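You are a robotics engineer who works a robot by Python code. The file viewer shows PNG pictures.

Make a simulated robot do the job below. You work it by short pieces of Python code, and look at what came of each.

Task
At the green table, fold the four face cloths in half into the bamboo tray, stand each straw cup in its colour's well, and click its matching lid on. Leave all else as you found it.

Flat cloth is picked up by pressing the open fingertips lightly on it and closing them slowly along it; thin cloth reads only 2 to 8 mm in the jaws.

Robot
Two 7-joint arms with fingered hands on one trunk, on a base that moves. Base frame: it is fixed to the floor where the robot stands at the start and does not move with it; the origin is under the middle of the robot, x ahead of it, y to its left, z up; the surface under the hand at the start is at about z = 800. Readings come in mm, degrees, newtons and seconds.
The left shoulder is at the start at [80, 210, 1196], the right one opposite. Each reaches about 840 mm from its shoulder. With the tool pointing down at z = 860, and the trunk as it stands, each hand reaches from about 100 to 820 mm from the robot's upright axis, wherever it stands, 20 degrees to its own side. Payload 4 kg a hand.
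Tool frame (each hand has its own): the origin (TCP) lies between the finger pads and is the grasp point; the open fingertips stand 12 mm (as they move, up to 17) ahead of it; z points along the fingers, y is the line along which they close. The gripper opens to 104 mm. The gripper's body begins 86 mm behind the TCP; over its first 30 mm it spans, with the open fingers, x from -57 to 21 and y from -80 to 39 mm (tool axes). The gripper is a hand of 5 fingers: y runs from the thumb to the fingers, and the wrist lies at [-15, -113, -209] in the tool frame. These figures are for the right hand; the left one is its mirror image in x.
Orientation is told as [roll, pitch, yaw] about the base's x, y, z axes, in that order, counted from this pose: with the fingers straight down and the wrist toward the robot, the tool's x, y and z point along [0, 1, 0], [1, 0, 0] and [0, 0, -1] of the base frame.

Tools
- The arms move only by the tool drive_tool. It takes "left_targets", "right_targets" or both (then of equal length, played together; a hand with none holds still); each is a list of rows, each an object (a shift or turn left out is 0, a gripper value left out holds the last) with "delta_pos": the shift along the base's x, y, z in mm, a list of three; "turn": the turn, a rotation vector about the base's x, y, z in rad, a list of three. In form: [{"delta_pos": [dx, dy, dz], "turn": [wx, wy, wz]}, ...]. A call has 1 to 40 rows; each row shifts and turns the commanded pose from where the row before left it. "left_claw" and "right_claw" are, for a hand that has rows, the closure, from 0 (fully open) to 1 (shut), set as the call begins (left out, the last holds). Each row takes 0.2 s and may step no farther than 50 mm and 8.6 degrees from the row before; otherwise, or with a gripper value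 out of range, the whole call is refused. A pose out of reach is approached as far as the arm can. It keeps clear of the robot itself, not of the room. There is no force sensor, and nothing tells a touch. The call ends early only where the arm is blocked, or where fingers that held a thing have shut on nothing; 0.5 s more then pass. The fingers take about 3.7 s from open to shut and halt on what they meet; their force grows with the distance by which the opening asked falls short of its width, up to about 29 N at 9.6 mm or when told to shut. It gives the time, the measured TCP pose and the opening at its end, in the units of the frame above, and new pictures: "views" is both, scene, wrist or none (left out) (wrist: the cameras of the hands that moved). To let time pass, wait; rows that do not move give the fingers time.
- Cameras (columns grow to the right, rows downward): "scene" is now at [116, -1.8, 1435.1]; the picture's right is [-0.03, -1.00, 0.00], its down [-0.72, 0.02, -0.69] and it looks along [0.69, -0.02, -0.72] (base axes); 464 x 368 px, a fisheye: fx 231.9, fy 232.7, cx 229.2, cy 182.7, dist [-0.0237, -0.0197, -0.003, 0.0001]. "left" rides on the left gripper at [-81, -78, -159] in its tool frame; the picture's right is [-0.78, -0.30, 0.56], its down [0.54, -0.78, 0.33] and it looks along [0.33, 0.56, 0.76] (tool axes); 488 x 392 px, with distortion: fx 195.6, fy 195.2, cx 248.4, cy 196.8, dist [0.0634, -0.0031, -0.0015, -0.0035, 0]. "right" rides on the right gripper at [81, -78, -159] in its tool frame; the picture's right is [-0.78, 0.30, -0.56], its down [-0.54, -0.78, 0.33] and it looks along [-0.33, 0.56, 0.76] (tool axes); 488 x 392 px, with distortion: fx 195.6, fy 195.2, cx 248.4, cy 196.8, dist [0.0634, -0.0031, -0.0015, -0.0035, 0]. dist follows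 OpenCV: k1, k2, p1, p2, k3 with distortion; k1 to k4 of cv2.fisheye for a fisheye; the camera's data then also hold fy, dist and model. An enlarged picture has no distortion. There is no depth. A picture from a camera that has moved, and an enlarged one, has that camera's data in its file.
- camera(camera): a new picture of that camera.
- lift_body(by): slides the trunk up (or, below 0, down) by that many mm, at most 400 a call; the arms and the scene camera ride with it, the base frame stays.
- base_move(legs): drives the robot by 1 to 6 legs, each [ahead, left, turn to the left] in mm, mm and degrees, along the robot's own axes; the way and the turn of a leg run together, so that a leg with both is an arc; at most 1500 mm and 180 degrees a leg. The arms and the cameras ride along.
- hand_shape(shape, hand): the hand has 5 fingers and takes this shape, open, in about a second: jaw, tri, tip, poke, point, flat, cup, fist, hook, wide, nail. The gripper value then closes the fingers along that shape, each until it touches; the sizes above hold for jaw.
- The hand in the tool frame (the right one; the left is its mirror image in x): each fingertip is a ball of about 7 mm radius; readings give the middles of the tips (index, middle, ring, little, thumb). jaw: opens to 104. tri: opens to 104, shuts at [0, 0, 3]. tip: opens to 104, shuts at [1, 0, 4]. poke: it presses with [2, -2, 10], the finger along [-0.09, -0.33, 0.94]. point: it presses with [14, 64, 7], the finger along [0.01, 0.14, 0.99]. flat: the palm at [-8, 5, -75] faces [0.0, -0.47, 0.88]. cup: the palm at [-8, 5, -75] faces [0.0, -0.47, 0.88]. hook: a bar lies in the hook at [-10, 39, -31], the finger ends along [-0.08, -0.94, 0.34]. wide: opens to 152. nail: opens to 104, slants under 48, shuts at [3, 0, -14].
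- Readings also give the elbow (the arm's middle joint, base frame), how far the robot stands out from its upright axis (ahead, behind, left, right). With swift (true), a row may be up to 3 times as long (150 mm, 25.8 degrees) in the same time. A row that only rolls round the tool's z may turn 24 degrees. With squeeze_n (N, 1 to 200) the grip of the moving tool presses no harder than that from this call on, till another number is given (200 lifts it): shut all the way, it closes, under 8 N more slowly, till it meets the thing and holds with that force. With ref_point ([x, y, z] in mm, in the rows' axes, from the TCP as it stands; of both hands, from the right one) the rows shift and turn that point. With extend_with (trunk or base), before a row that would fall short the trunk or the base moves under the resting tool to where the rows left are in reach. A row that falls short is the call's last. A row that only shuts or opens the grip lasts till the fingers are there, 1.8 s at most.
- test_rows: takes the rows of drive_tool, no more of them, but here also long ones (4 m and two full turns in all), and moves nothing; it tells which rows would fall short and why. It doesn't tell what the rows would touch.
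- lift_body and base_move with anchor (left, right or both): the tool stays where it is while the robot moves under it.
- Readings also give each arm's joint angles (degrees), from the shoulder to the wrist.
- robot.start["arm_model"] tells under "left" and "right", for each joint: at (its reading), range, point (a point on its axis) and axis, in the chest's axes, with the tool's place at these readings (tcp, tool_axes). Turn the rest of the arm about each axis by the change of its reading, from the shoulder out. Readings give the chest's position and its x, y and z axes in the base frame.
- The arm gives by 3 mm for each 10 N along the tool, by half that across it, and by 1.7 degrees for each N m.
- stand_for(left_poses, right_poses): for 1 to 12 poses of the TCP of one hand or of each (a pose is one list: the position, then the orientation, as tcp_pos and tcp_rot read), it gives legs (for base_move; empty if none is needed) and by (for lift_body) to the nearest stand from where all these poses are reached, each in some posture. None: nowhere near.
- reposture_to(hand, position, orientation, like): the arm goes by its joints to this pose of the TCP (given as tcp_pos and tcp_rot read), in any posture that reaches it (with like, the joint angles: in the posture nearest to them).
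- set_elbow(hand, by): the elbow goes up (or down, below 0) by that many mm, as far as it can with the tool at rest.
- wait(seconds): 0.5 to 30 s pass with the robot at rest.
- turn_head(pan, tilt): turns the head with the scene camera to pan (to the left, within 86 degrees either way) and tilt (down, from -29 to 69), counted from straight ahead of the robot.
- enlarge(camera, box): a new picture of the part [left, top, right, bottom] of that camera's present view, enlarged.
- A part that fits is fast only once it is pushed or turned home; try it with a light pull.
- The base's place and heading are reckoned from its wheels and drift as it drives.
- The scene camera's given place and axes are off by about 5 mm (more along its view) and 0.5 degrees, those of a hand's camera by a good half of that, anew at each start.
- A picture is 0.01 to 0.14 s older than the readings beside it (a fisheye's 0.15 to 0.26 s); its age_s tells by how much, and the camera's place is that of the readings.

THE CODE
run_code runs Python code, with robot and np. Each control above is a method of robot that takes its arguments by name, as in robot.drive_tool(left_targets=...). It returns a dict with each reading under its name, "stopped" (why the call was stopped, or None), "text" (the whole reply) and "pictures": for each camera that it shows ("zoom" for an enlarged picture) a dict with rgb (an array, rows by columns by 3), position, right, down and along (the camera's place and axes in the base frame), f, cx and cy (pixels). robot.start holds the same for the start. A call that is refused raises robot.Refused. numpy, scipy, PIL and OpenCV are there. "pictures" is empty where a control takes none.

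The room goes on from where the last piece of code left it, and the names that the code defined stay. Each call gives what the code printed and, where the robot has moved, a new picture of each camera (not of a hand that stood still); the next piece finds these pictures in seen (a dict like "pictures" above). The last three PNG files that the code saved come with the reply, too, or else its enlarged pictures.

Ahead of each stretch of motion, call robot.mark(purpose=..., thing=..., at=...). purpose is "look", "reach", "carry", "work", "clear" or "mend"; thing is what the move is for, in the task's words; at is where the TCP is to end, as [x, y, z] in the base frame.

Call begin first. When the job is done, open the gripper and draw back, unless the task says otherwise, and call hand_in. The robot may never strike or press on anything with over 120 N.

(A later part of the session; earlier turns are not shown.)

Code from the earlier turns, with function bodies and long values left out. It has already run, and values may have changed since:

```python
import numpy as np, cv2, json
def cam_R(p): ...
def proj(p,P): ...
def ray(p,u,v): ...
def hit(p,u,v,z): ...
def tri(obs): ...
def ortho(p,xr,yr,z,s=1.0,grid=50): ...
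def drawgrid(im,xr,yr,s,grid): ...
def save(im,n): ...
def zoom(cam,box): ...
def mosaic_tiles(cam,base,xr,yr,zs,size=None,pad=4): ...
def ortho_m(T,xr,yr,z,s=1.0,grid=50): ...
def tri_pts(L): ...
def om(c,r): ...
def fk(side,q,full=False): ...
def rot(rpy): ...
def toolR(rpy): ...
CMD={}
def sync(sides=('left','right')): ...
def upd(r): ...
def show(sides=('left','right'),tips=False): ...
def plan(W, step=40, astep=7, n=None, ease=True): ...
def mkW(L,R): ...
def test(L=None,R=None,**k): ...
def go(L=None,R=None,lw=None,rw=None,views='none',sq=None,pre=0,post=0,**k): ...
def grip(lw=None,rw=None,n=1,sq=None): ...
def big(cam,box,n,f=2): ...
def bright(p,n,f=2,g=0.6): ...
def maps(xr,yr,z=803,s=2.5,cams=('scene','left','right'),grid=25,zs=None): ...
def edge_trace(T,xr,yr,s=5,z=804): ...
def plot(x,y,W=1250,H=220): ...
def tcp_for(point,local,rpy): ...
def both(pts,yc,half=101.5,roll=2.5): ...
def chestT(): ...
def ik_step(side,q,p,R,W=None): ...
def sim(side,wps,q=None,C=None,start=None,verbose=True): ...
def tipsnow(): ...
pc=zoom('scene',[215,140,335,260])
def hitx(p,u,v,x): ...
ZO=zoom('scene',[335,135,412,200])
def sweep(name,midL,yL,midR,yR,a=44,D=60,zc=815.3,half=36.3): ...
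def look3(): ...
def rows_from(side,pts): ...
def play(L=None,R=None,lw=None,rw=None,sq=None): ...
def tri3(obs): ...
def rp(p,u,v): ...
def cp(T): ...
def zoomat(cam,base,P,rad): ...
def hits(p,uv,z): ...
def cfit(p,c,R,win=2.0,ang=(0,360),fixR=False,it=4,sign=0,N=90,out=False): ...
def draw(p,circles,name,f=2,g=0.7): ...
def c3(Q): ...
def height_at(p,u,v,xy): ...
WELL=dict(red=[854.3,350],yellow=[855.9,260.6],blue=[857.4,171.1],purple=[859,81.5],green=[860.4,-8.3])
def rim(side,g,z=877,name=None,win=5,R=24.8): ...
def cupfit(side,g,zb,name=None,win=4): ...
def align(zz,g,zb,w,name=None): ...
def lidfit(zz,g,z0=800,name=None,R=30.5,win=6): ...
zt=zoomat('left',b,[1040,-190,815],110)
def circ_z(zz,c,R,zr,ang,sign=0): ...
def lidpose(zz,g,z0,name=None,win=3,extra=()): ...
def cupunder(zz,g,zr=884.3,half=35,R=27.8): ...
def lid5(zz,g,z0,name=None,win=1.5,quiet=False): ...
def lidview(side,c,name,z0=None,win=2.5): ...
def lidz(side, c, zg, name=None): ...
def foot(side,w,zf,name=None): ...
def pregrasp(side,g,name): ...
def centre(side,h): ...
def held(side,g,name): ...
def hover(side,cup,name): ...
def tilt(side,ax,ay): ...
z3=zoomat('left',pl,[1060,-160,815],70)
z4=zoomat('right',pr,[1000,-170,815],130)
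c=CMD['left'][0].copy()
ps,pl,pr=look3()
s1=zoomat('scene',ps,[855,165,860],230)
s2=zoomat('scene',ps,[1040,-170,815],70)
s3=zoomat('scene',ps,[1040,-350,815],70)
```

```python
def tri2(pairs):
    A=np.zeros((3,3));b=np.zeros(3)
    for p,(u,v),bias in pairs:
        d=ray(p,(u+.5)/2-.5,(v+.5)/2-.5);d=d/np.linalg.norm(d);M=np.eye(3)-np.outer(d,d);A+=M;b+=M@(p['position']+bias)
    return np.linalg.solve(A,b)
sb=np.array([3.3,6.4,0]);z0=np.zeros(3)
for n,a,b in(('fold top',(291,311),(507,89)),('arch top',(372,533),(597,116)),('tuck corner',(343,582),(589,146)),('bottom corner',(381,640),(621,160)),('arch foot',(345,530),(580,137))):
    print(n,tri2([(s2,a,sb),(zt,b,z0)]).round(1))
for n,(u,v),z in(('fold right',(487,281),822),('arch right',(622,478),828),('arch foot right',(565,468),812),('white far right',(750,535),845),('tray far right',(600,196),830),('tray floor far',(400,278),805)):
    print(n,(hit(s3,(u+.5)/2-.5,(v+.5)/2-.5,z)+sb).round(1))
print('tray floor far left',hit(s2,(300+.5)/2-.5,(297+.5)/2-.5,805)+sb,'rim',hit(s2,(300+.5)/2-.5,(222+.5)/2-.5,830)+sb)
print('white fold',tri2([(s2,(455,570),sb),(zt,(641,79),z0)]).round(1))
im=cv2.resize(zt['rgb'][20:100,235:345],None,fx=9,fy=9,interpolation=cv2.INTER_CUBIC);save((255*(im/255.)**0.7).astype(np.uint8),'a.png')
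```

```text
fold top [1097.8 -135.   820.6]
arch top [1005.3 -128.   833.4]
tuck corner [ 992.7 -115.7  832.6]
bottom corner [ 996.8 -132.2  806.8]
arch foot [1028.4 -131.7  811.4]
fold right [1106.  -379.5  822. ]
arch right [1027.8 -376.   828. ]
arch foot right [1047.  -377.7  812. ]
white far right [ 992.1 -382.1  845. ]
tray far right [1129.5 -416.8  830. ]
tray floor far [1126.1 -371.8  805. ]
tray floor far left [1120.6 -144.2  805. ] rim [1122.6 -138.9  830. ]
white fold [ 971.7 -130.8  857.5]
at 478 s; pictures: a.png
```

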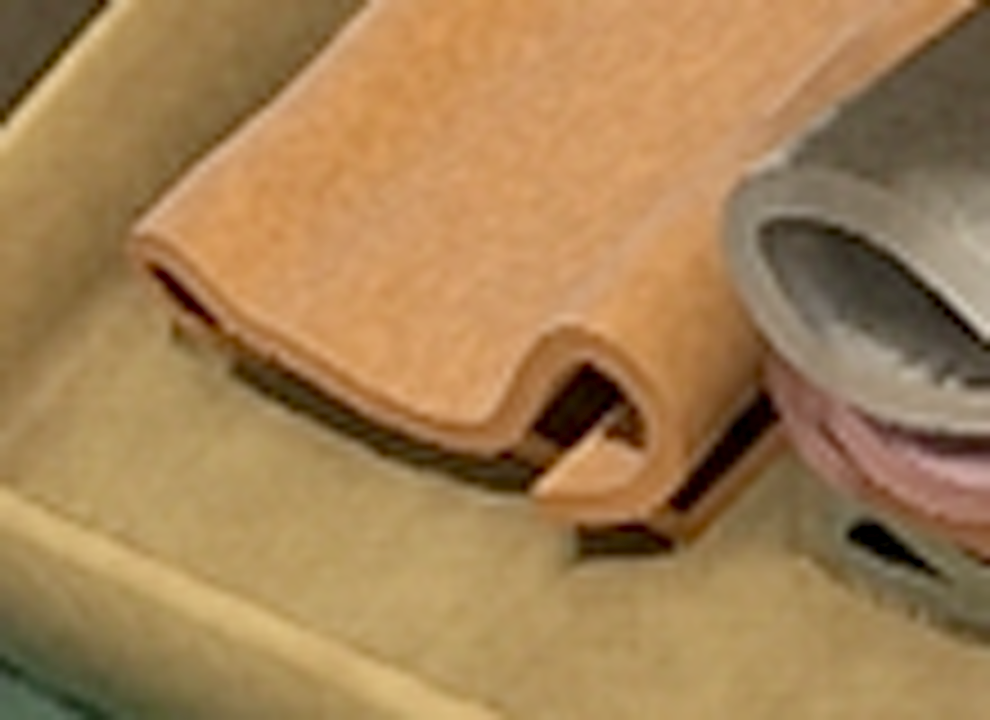

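```python
L=[([725,390,965],[0,-18,-3])];R=[([730,-70,960],[0,-16,3])]
q=sim('left',L);q=sim('right',R);t=test(L,R)['text'];print(t[:60])
if t.startswith('every'):
    robot.mark(purpose='clear',thing='hands clear of the cups and tray',at=[725,390,965])
    go(L=L,R=R,lw=75,rw=75,step=12)
show()
ps,pl,pr=look3()
s1=zoomat('scene',ps,[855,165,860],230);bright(s1,'a',2,0.7)
s2=zoomat('scene',ps,[990,-260,815],180);bright(s2,'b',2,0.7)
bright(ps,'c',2,0.8)
for k in WELL:
    w=WELL[k];zz=zoomat('scene',ps,[w[0]-3.3,w[1]-6.4,900],40)
    h=cfit(zz,[w[0]-3.3,w[1]-6.4,914.5],2.9,win=2.8,sign=1,it=6,fixR=True)[0];print(k,(h[:2]-np.array(w[:2])).round(1))
```

```text
left [725 390 965] q [ 111.6   21.8 -106.   141.    18.3  -76.9    9.2] elbow [348.7 478.5 918.3] wrist [ 553.5  414.  1129. ] err 0.0
right [730 -70 960] q [ 21.8  -1.2  -3.3 138.6  16.9 -86.6 -14.3] elbow [386.  -34.2 895.1] wrist [ 564.3  -93.8 1129.8] err 0.0
every row is in reach
every row is in reach
left fingertips at the last pose, as n
t 479.4 stopped None base [334.7, 168.1, -0.2] out [460.0, 270.0, 420.0, 310.0] chest [332.3, 167.6, 1195.6]
left [725.6, 390.2, 965.7] [0.2, -17.9, -2.9] w 72.6 err [0.6 0.2 0.7] elbow [348.0, 521.0, 939.0] q [106.4, 30.2, -104.7, 141.4, 18.7, -74.4, 18.0]
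right [730.5, -70.1, 959.8] [0.0, -16.0, 3.1] w 72.9 err [ 0.5 -0.1 -0.2] elbow [384.0, -33.0, 896.0] q [21.8, -1.6, -2.9, 138.8, 17.4, -86.4, -14.8]
red [-1.4 -4.4]
yellow [-1.8 -6.8]
blue [-3.3 -7.5]
purple [-1.7 -6.3]
green [-1.9 -5.2]
at 479 s; pictures: scene, right, left, a.png, b.png, c.png
```

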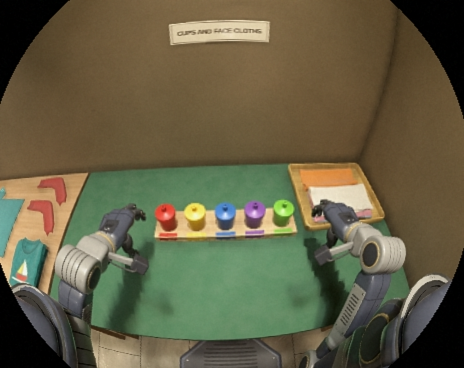

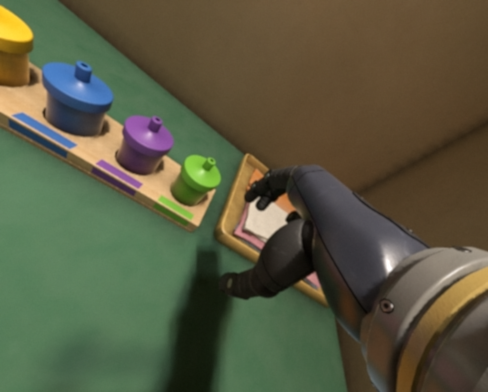

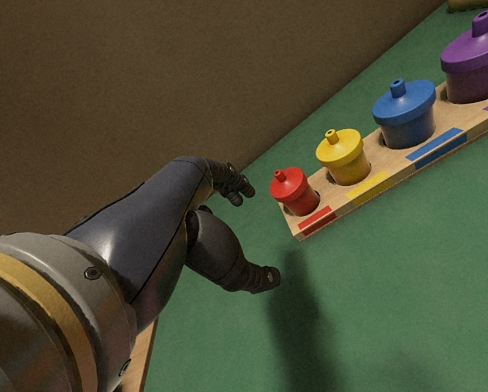

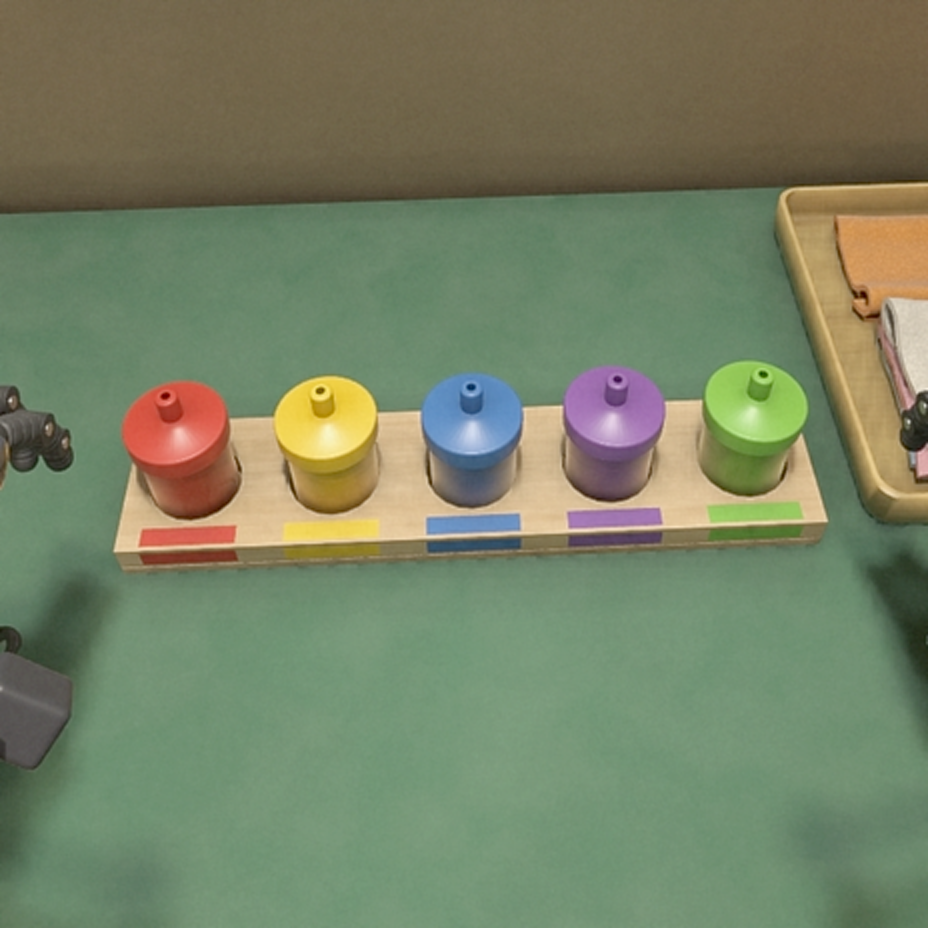

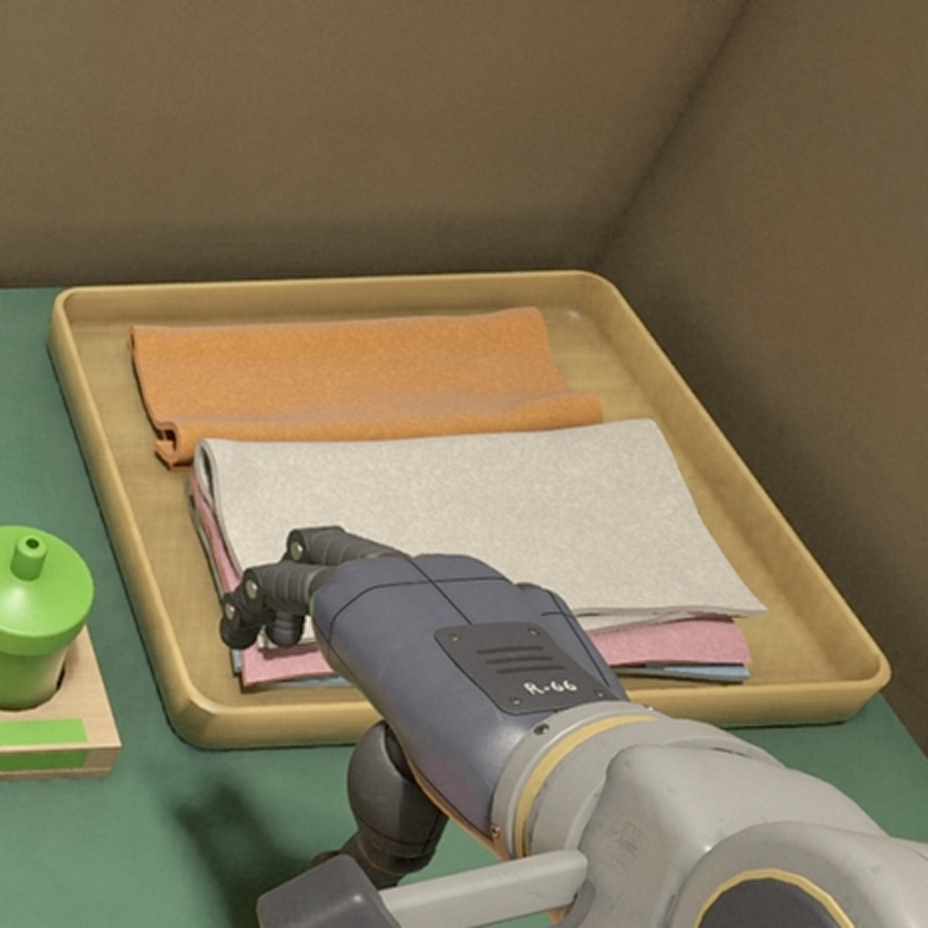

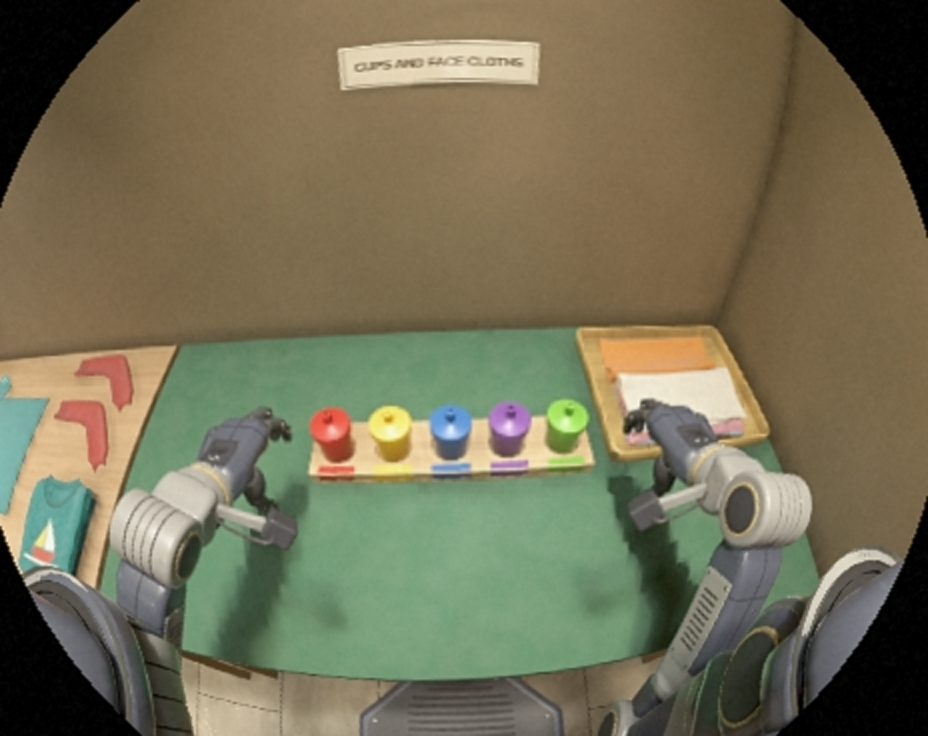

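```python
def walk(n,v,d=0):
    if isinstance(v,dict) and 'rgb' in v: yield n,v
    elif isinstance(v,dict) and d<2:
        for k,x in v.items(): yield from walk(f'{n}[{k}]',x,d+1)
    elif isinstance(v,(list,tuple)) and d<2 and len(v)<20:
        for k,x in enumerate(v): yield from walk(f'{n}[{k}]',x,d+1)
PICS={}
for n,v in list(globals().items()):
    if n.startswith('_') or n=='PICS': continue
    for m,p in walk(n,v):
        r=p['rgb'].astype(int);o=((r[...,0]>150)&(r[...,0]-r[...,2]>85)&(r[...,0]-r[...,1]>45)&(r[...,1]>80)&(r[...,1]-r[...,2]>35)).mean()
        if o>0.004 and id(p) not in [id(x) for x in PICS.values()]: PICS[m]=p;print(m,p['position'],round(p['f']),round(o,3))
ks=list(PICS);tiles=[]
for k in ks:
    t=cv2.resize(PICS[k]['rgb'],(240,192)).copy();cv2.putText(t,k,(3,16),0,0.55,(255,255,255),1);tiles.append(t)
while len(tiles)%5: tiles.append(np.zeros((192,240,3),np.uint8))
save(np.vstack([np.hstack(tiles[i:i+5]) for i in range(0,len(tiles),5)]),'a.png')
```

```text
seen[scene] [ 445.4  165.2 1435.3] 232 0.007
seen[right] [ 607.2    4.9 1091.5] 196 0.005
z3 [ 725.4  203.2 1043.5] 618 0.01
p [900.  224.3 992.7] 196 0.016
S0[scene] [ 116.    -1.8 1435.1] 232 0.021
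S0[right] [ 450.3  -53.  1126.5] 196 0.141
S0[left] [ 316.9  144.2 1128.3] 196 0.081
T0[4] [ 116.    -1.8 1435.1] 1082 0.064
T0[5] [ 116.    -1.8 1435.1] 1114 0.302
T0[6] [ 116.    -1.8 1435.1] 1086 0.048
T0[7] [ 116.    -1.8 1435.1] 1121 0.238
S1[scene] [ 117.5   -2.3 1434.6] 232 0.017
S1[right] [ 585.8  -17.4 1007.8] 196 0.341
S1[left] [ 579.6   35.7 1007.3] 196 0.279
T1[4] [ 117.5   -2.3 1434.6] 1082 0.052
T1[5] [ 117.5   -2.3 1434.6] 1114 0.228
T1[6] [ 117.5   -2.3 1434.6] 1086 0.042
T1[7] [ 117.5   -2.3 1434.6] 1121 0.215
M[right][0] [527.7 284.4 983.6] 478 0.006
M[right][3] [527.7 284.4 983.6] 479 0.057
M[right][6] [527.7 284.4 983.6] 478 0.091
M[right][7] [527.7 284.4 983.6] 455 0.027
pa [ 567.8 -287.5 1140.2] 520 0.024
pc [ 217.4 -131.6 1434.5] 797 0.025
pr [ 607.2    4.9 1091.5] 196 0.008
ZO [ 262.2  393.4 1434.2] 801 0.046
ps [ 445.4  165.2 1435.3] 232 0.007
zs [  63.4  -98.8 1434.5] 683 0.019
T[scene][6] [ 446.9  165.5 1434.5] 1066 0.005
zz [ 445.4  165.2 1435.3] 1731 0.041
z4 [ 658.2   24.2 1087. ] 575 0.01
oL [ 325.5 -174.2  959.8] 478 0.006
oR [ 323.1 -232.9  959.4] 468 0.004
WZ[('red', 'left')] [ 741.3  340.1 1124.9] 982 0.008
WZ[('green', 'right')] [ 775.8   49.7 1114.9] 978 0.011
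zzr [ 782.    72.6 1053.7] 562 0.009
zy [ 995.6  294.2 1057.2] 580 0.044
zt [ 765.2   15.  1029.4] 265 0.02
zl_ [ 726.6  207.9 1070.9] 645 0.006
s1 [ 445.4  165.2 1435.3] 549 0.009
s2 [ 445.4  165.2 1435.3] 753 0.057
s3 [ 445.8  165.4 1434.3] 1731 0.175
at 479 s; pictures: a.png
```

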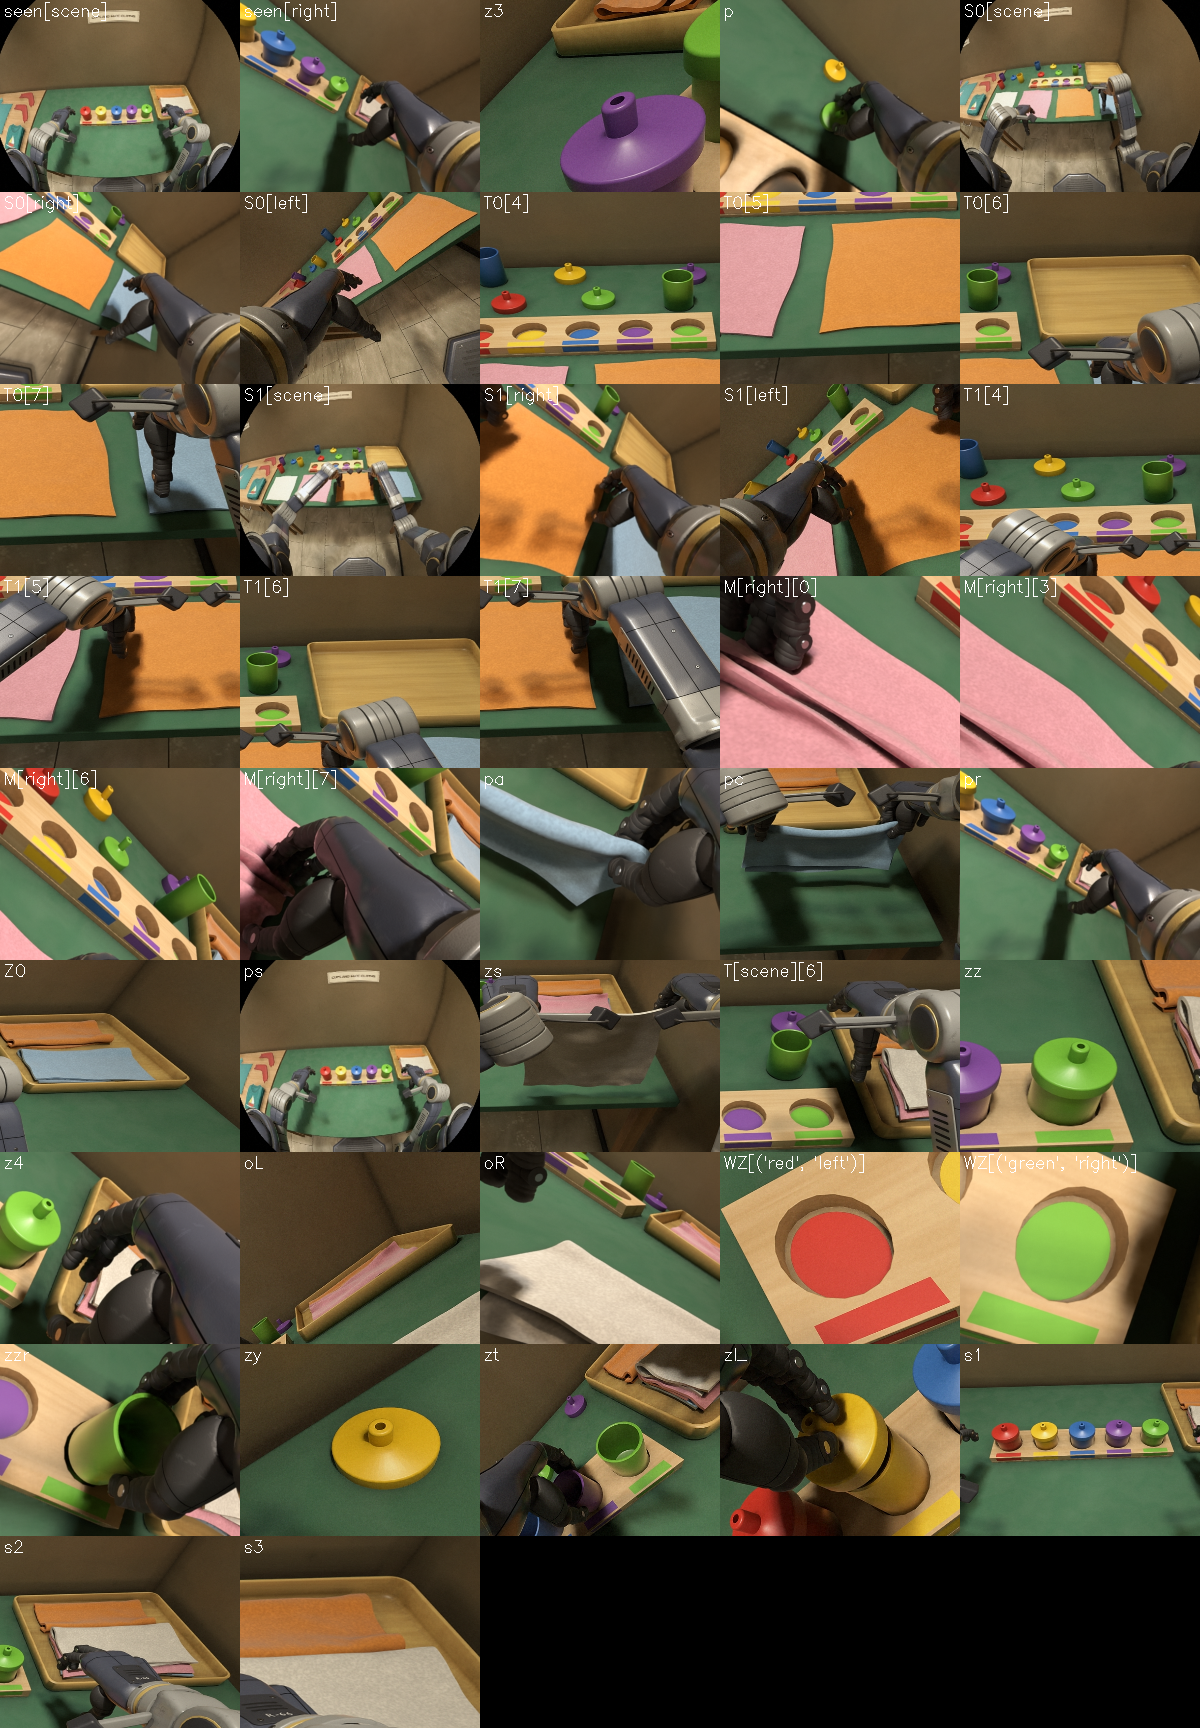

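```python
im=cv2.resize(ZO['rgb'][110:250,0:260],None,fx=4.5,fy=4.5,interpolation=cv2.INTER_CUBIC);save((255*(im/255.)**0.65).astype(np.uint8),'a.png')
im=cv2.resize(pc['rgb'][0:90,60:380],None,fx=3.5,fy=3.5,interpolation=cv2.INTER_CUBIC);save((255*(im/255.)**0.65).astype(np.uint8),'b.png')
print(ZO['rgb'].shape)
```

```text
(464, 464, 3)
at 479 s; pictures: a.png, b.png
```

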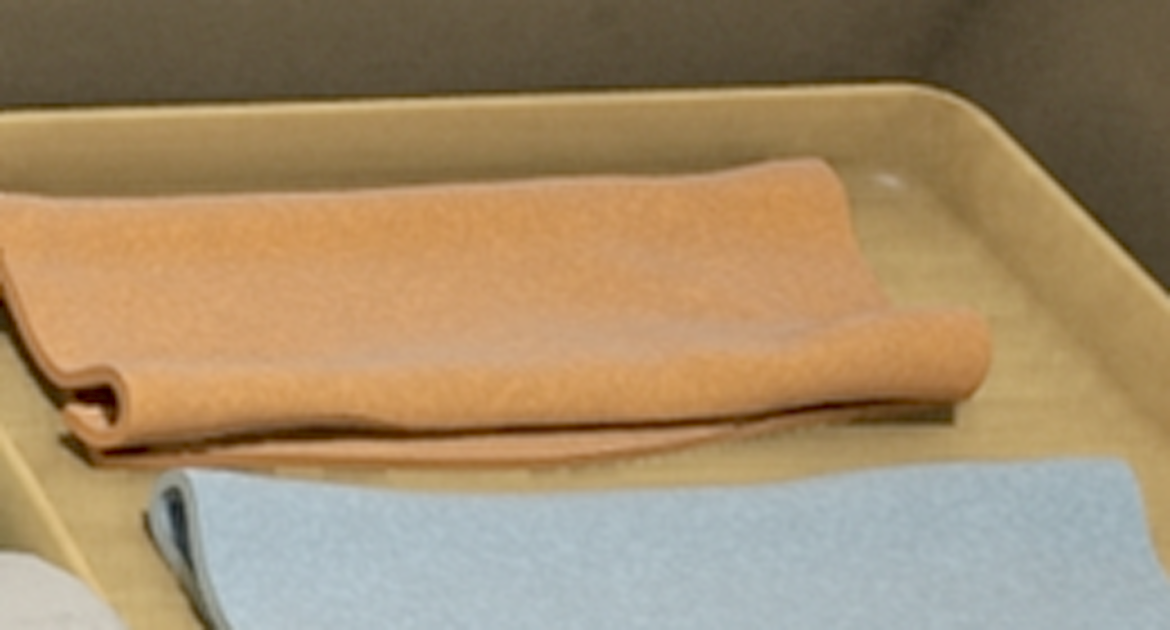

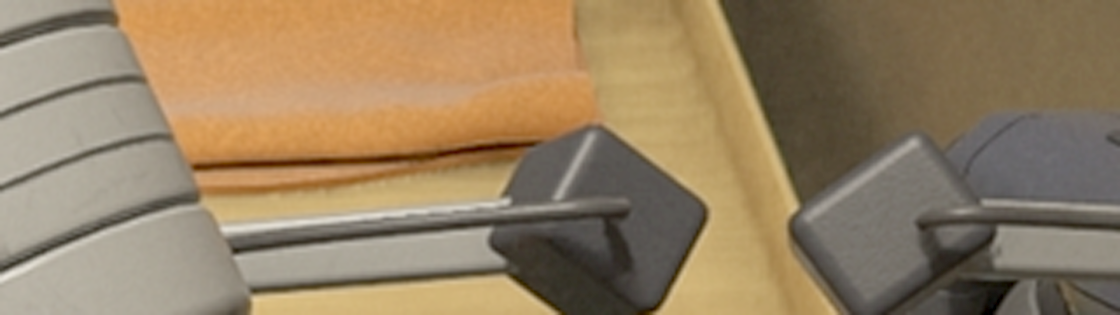

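Request:
hand_in()

```text
Handed in.
```

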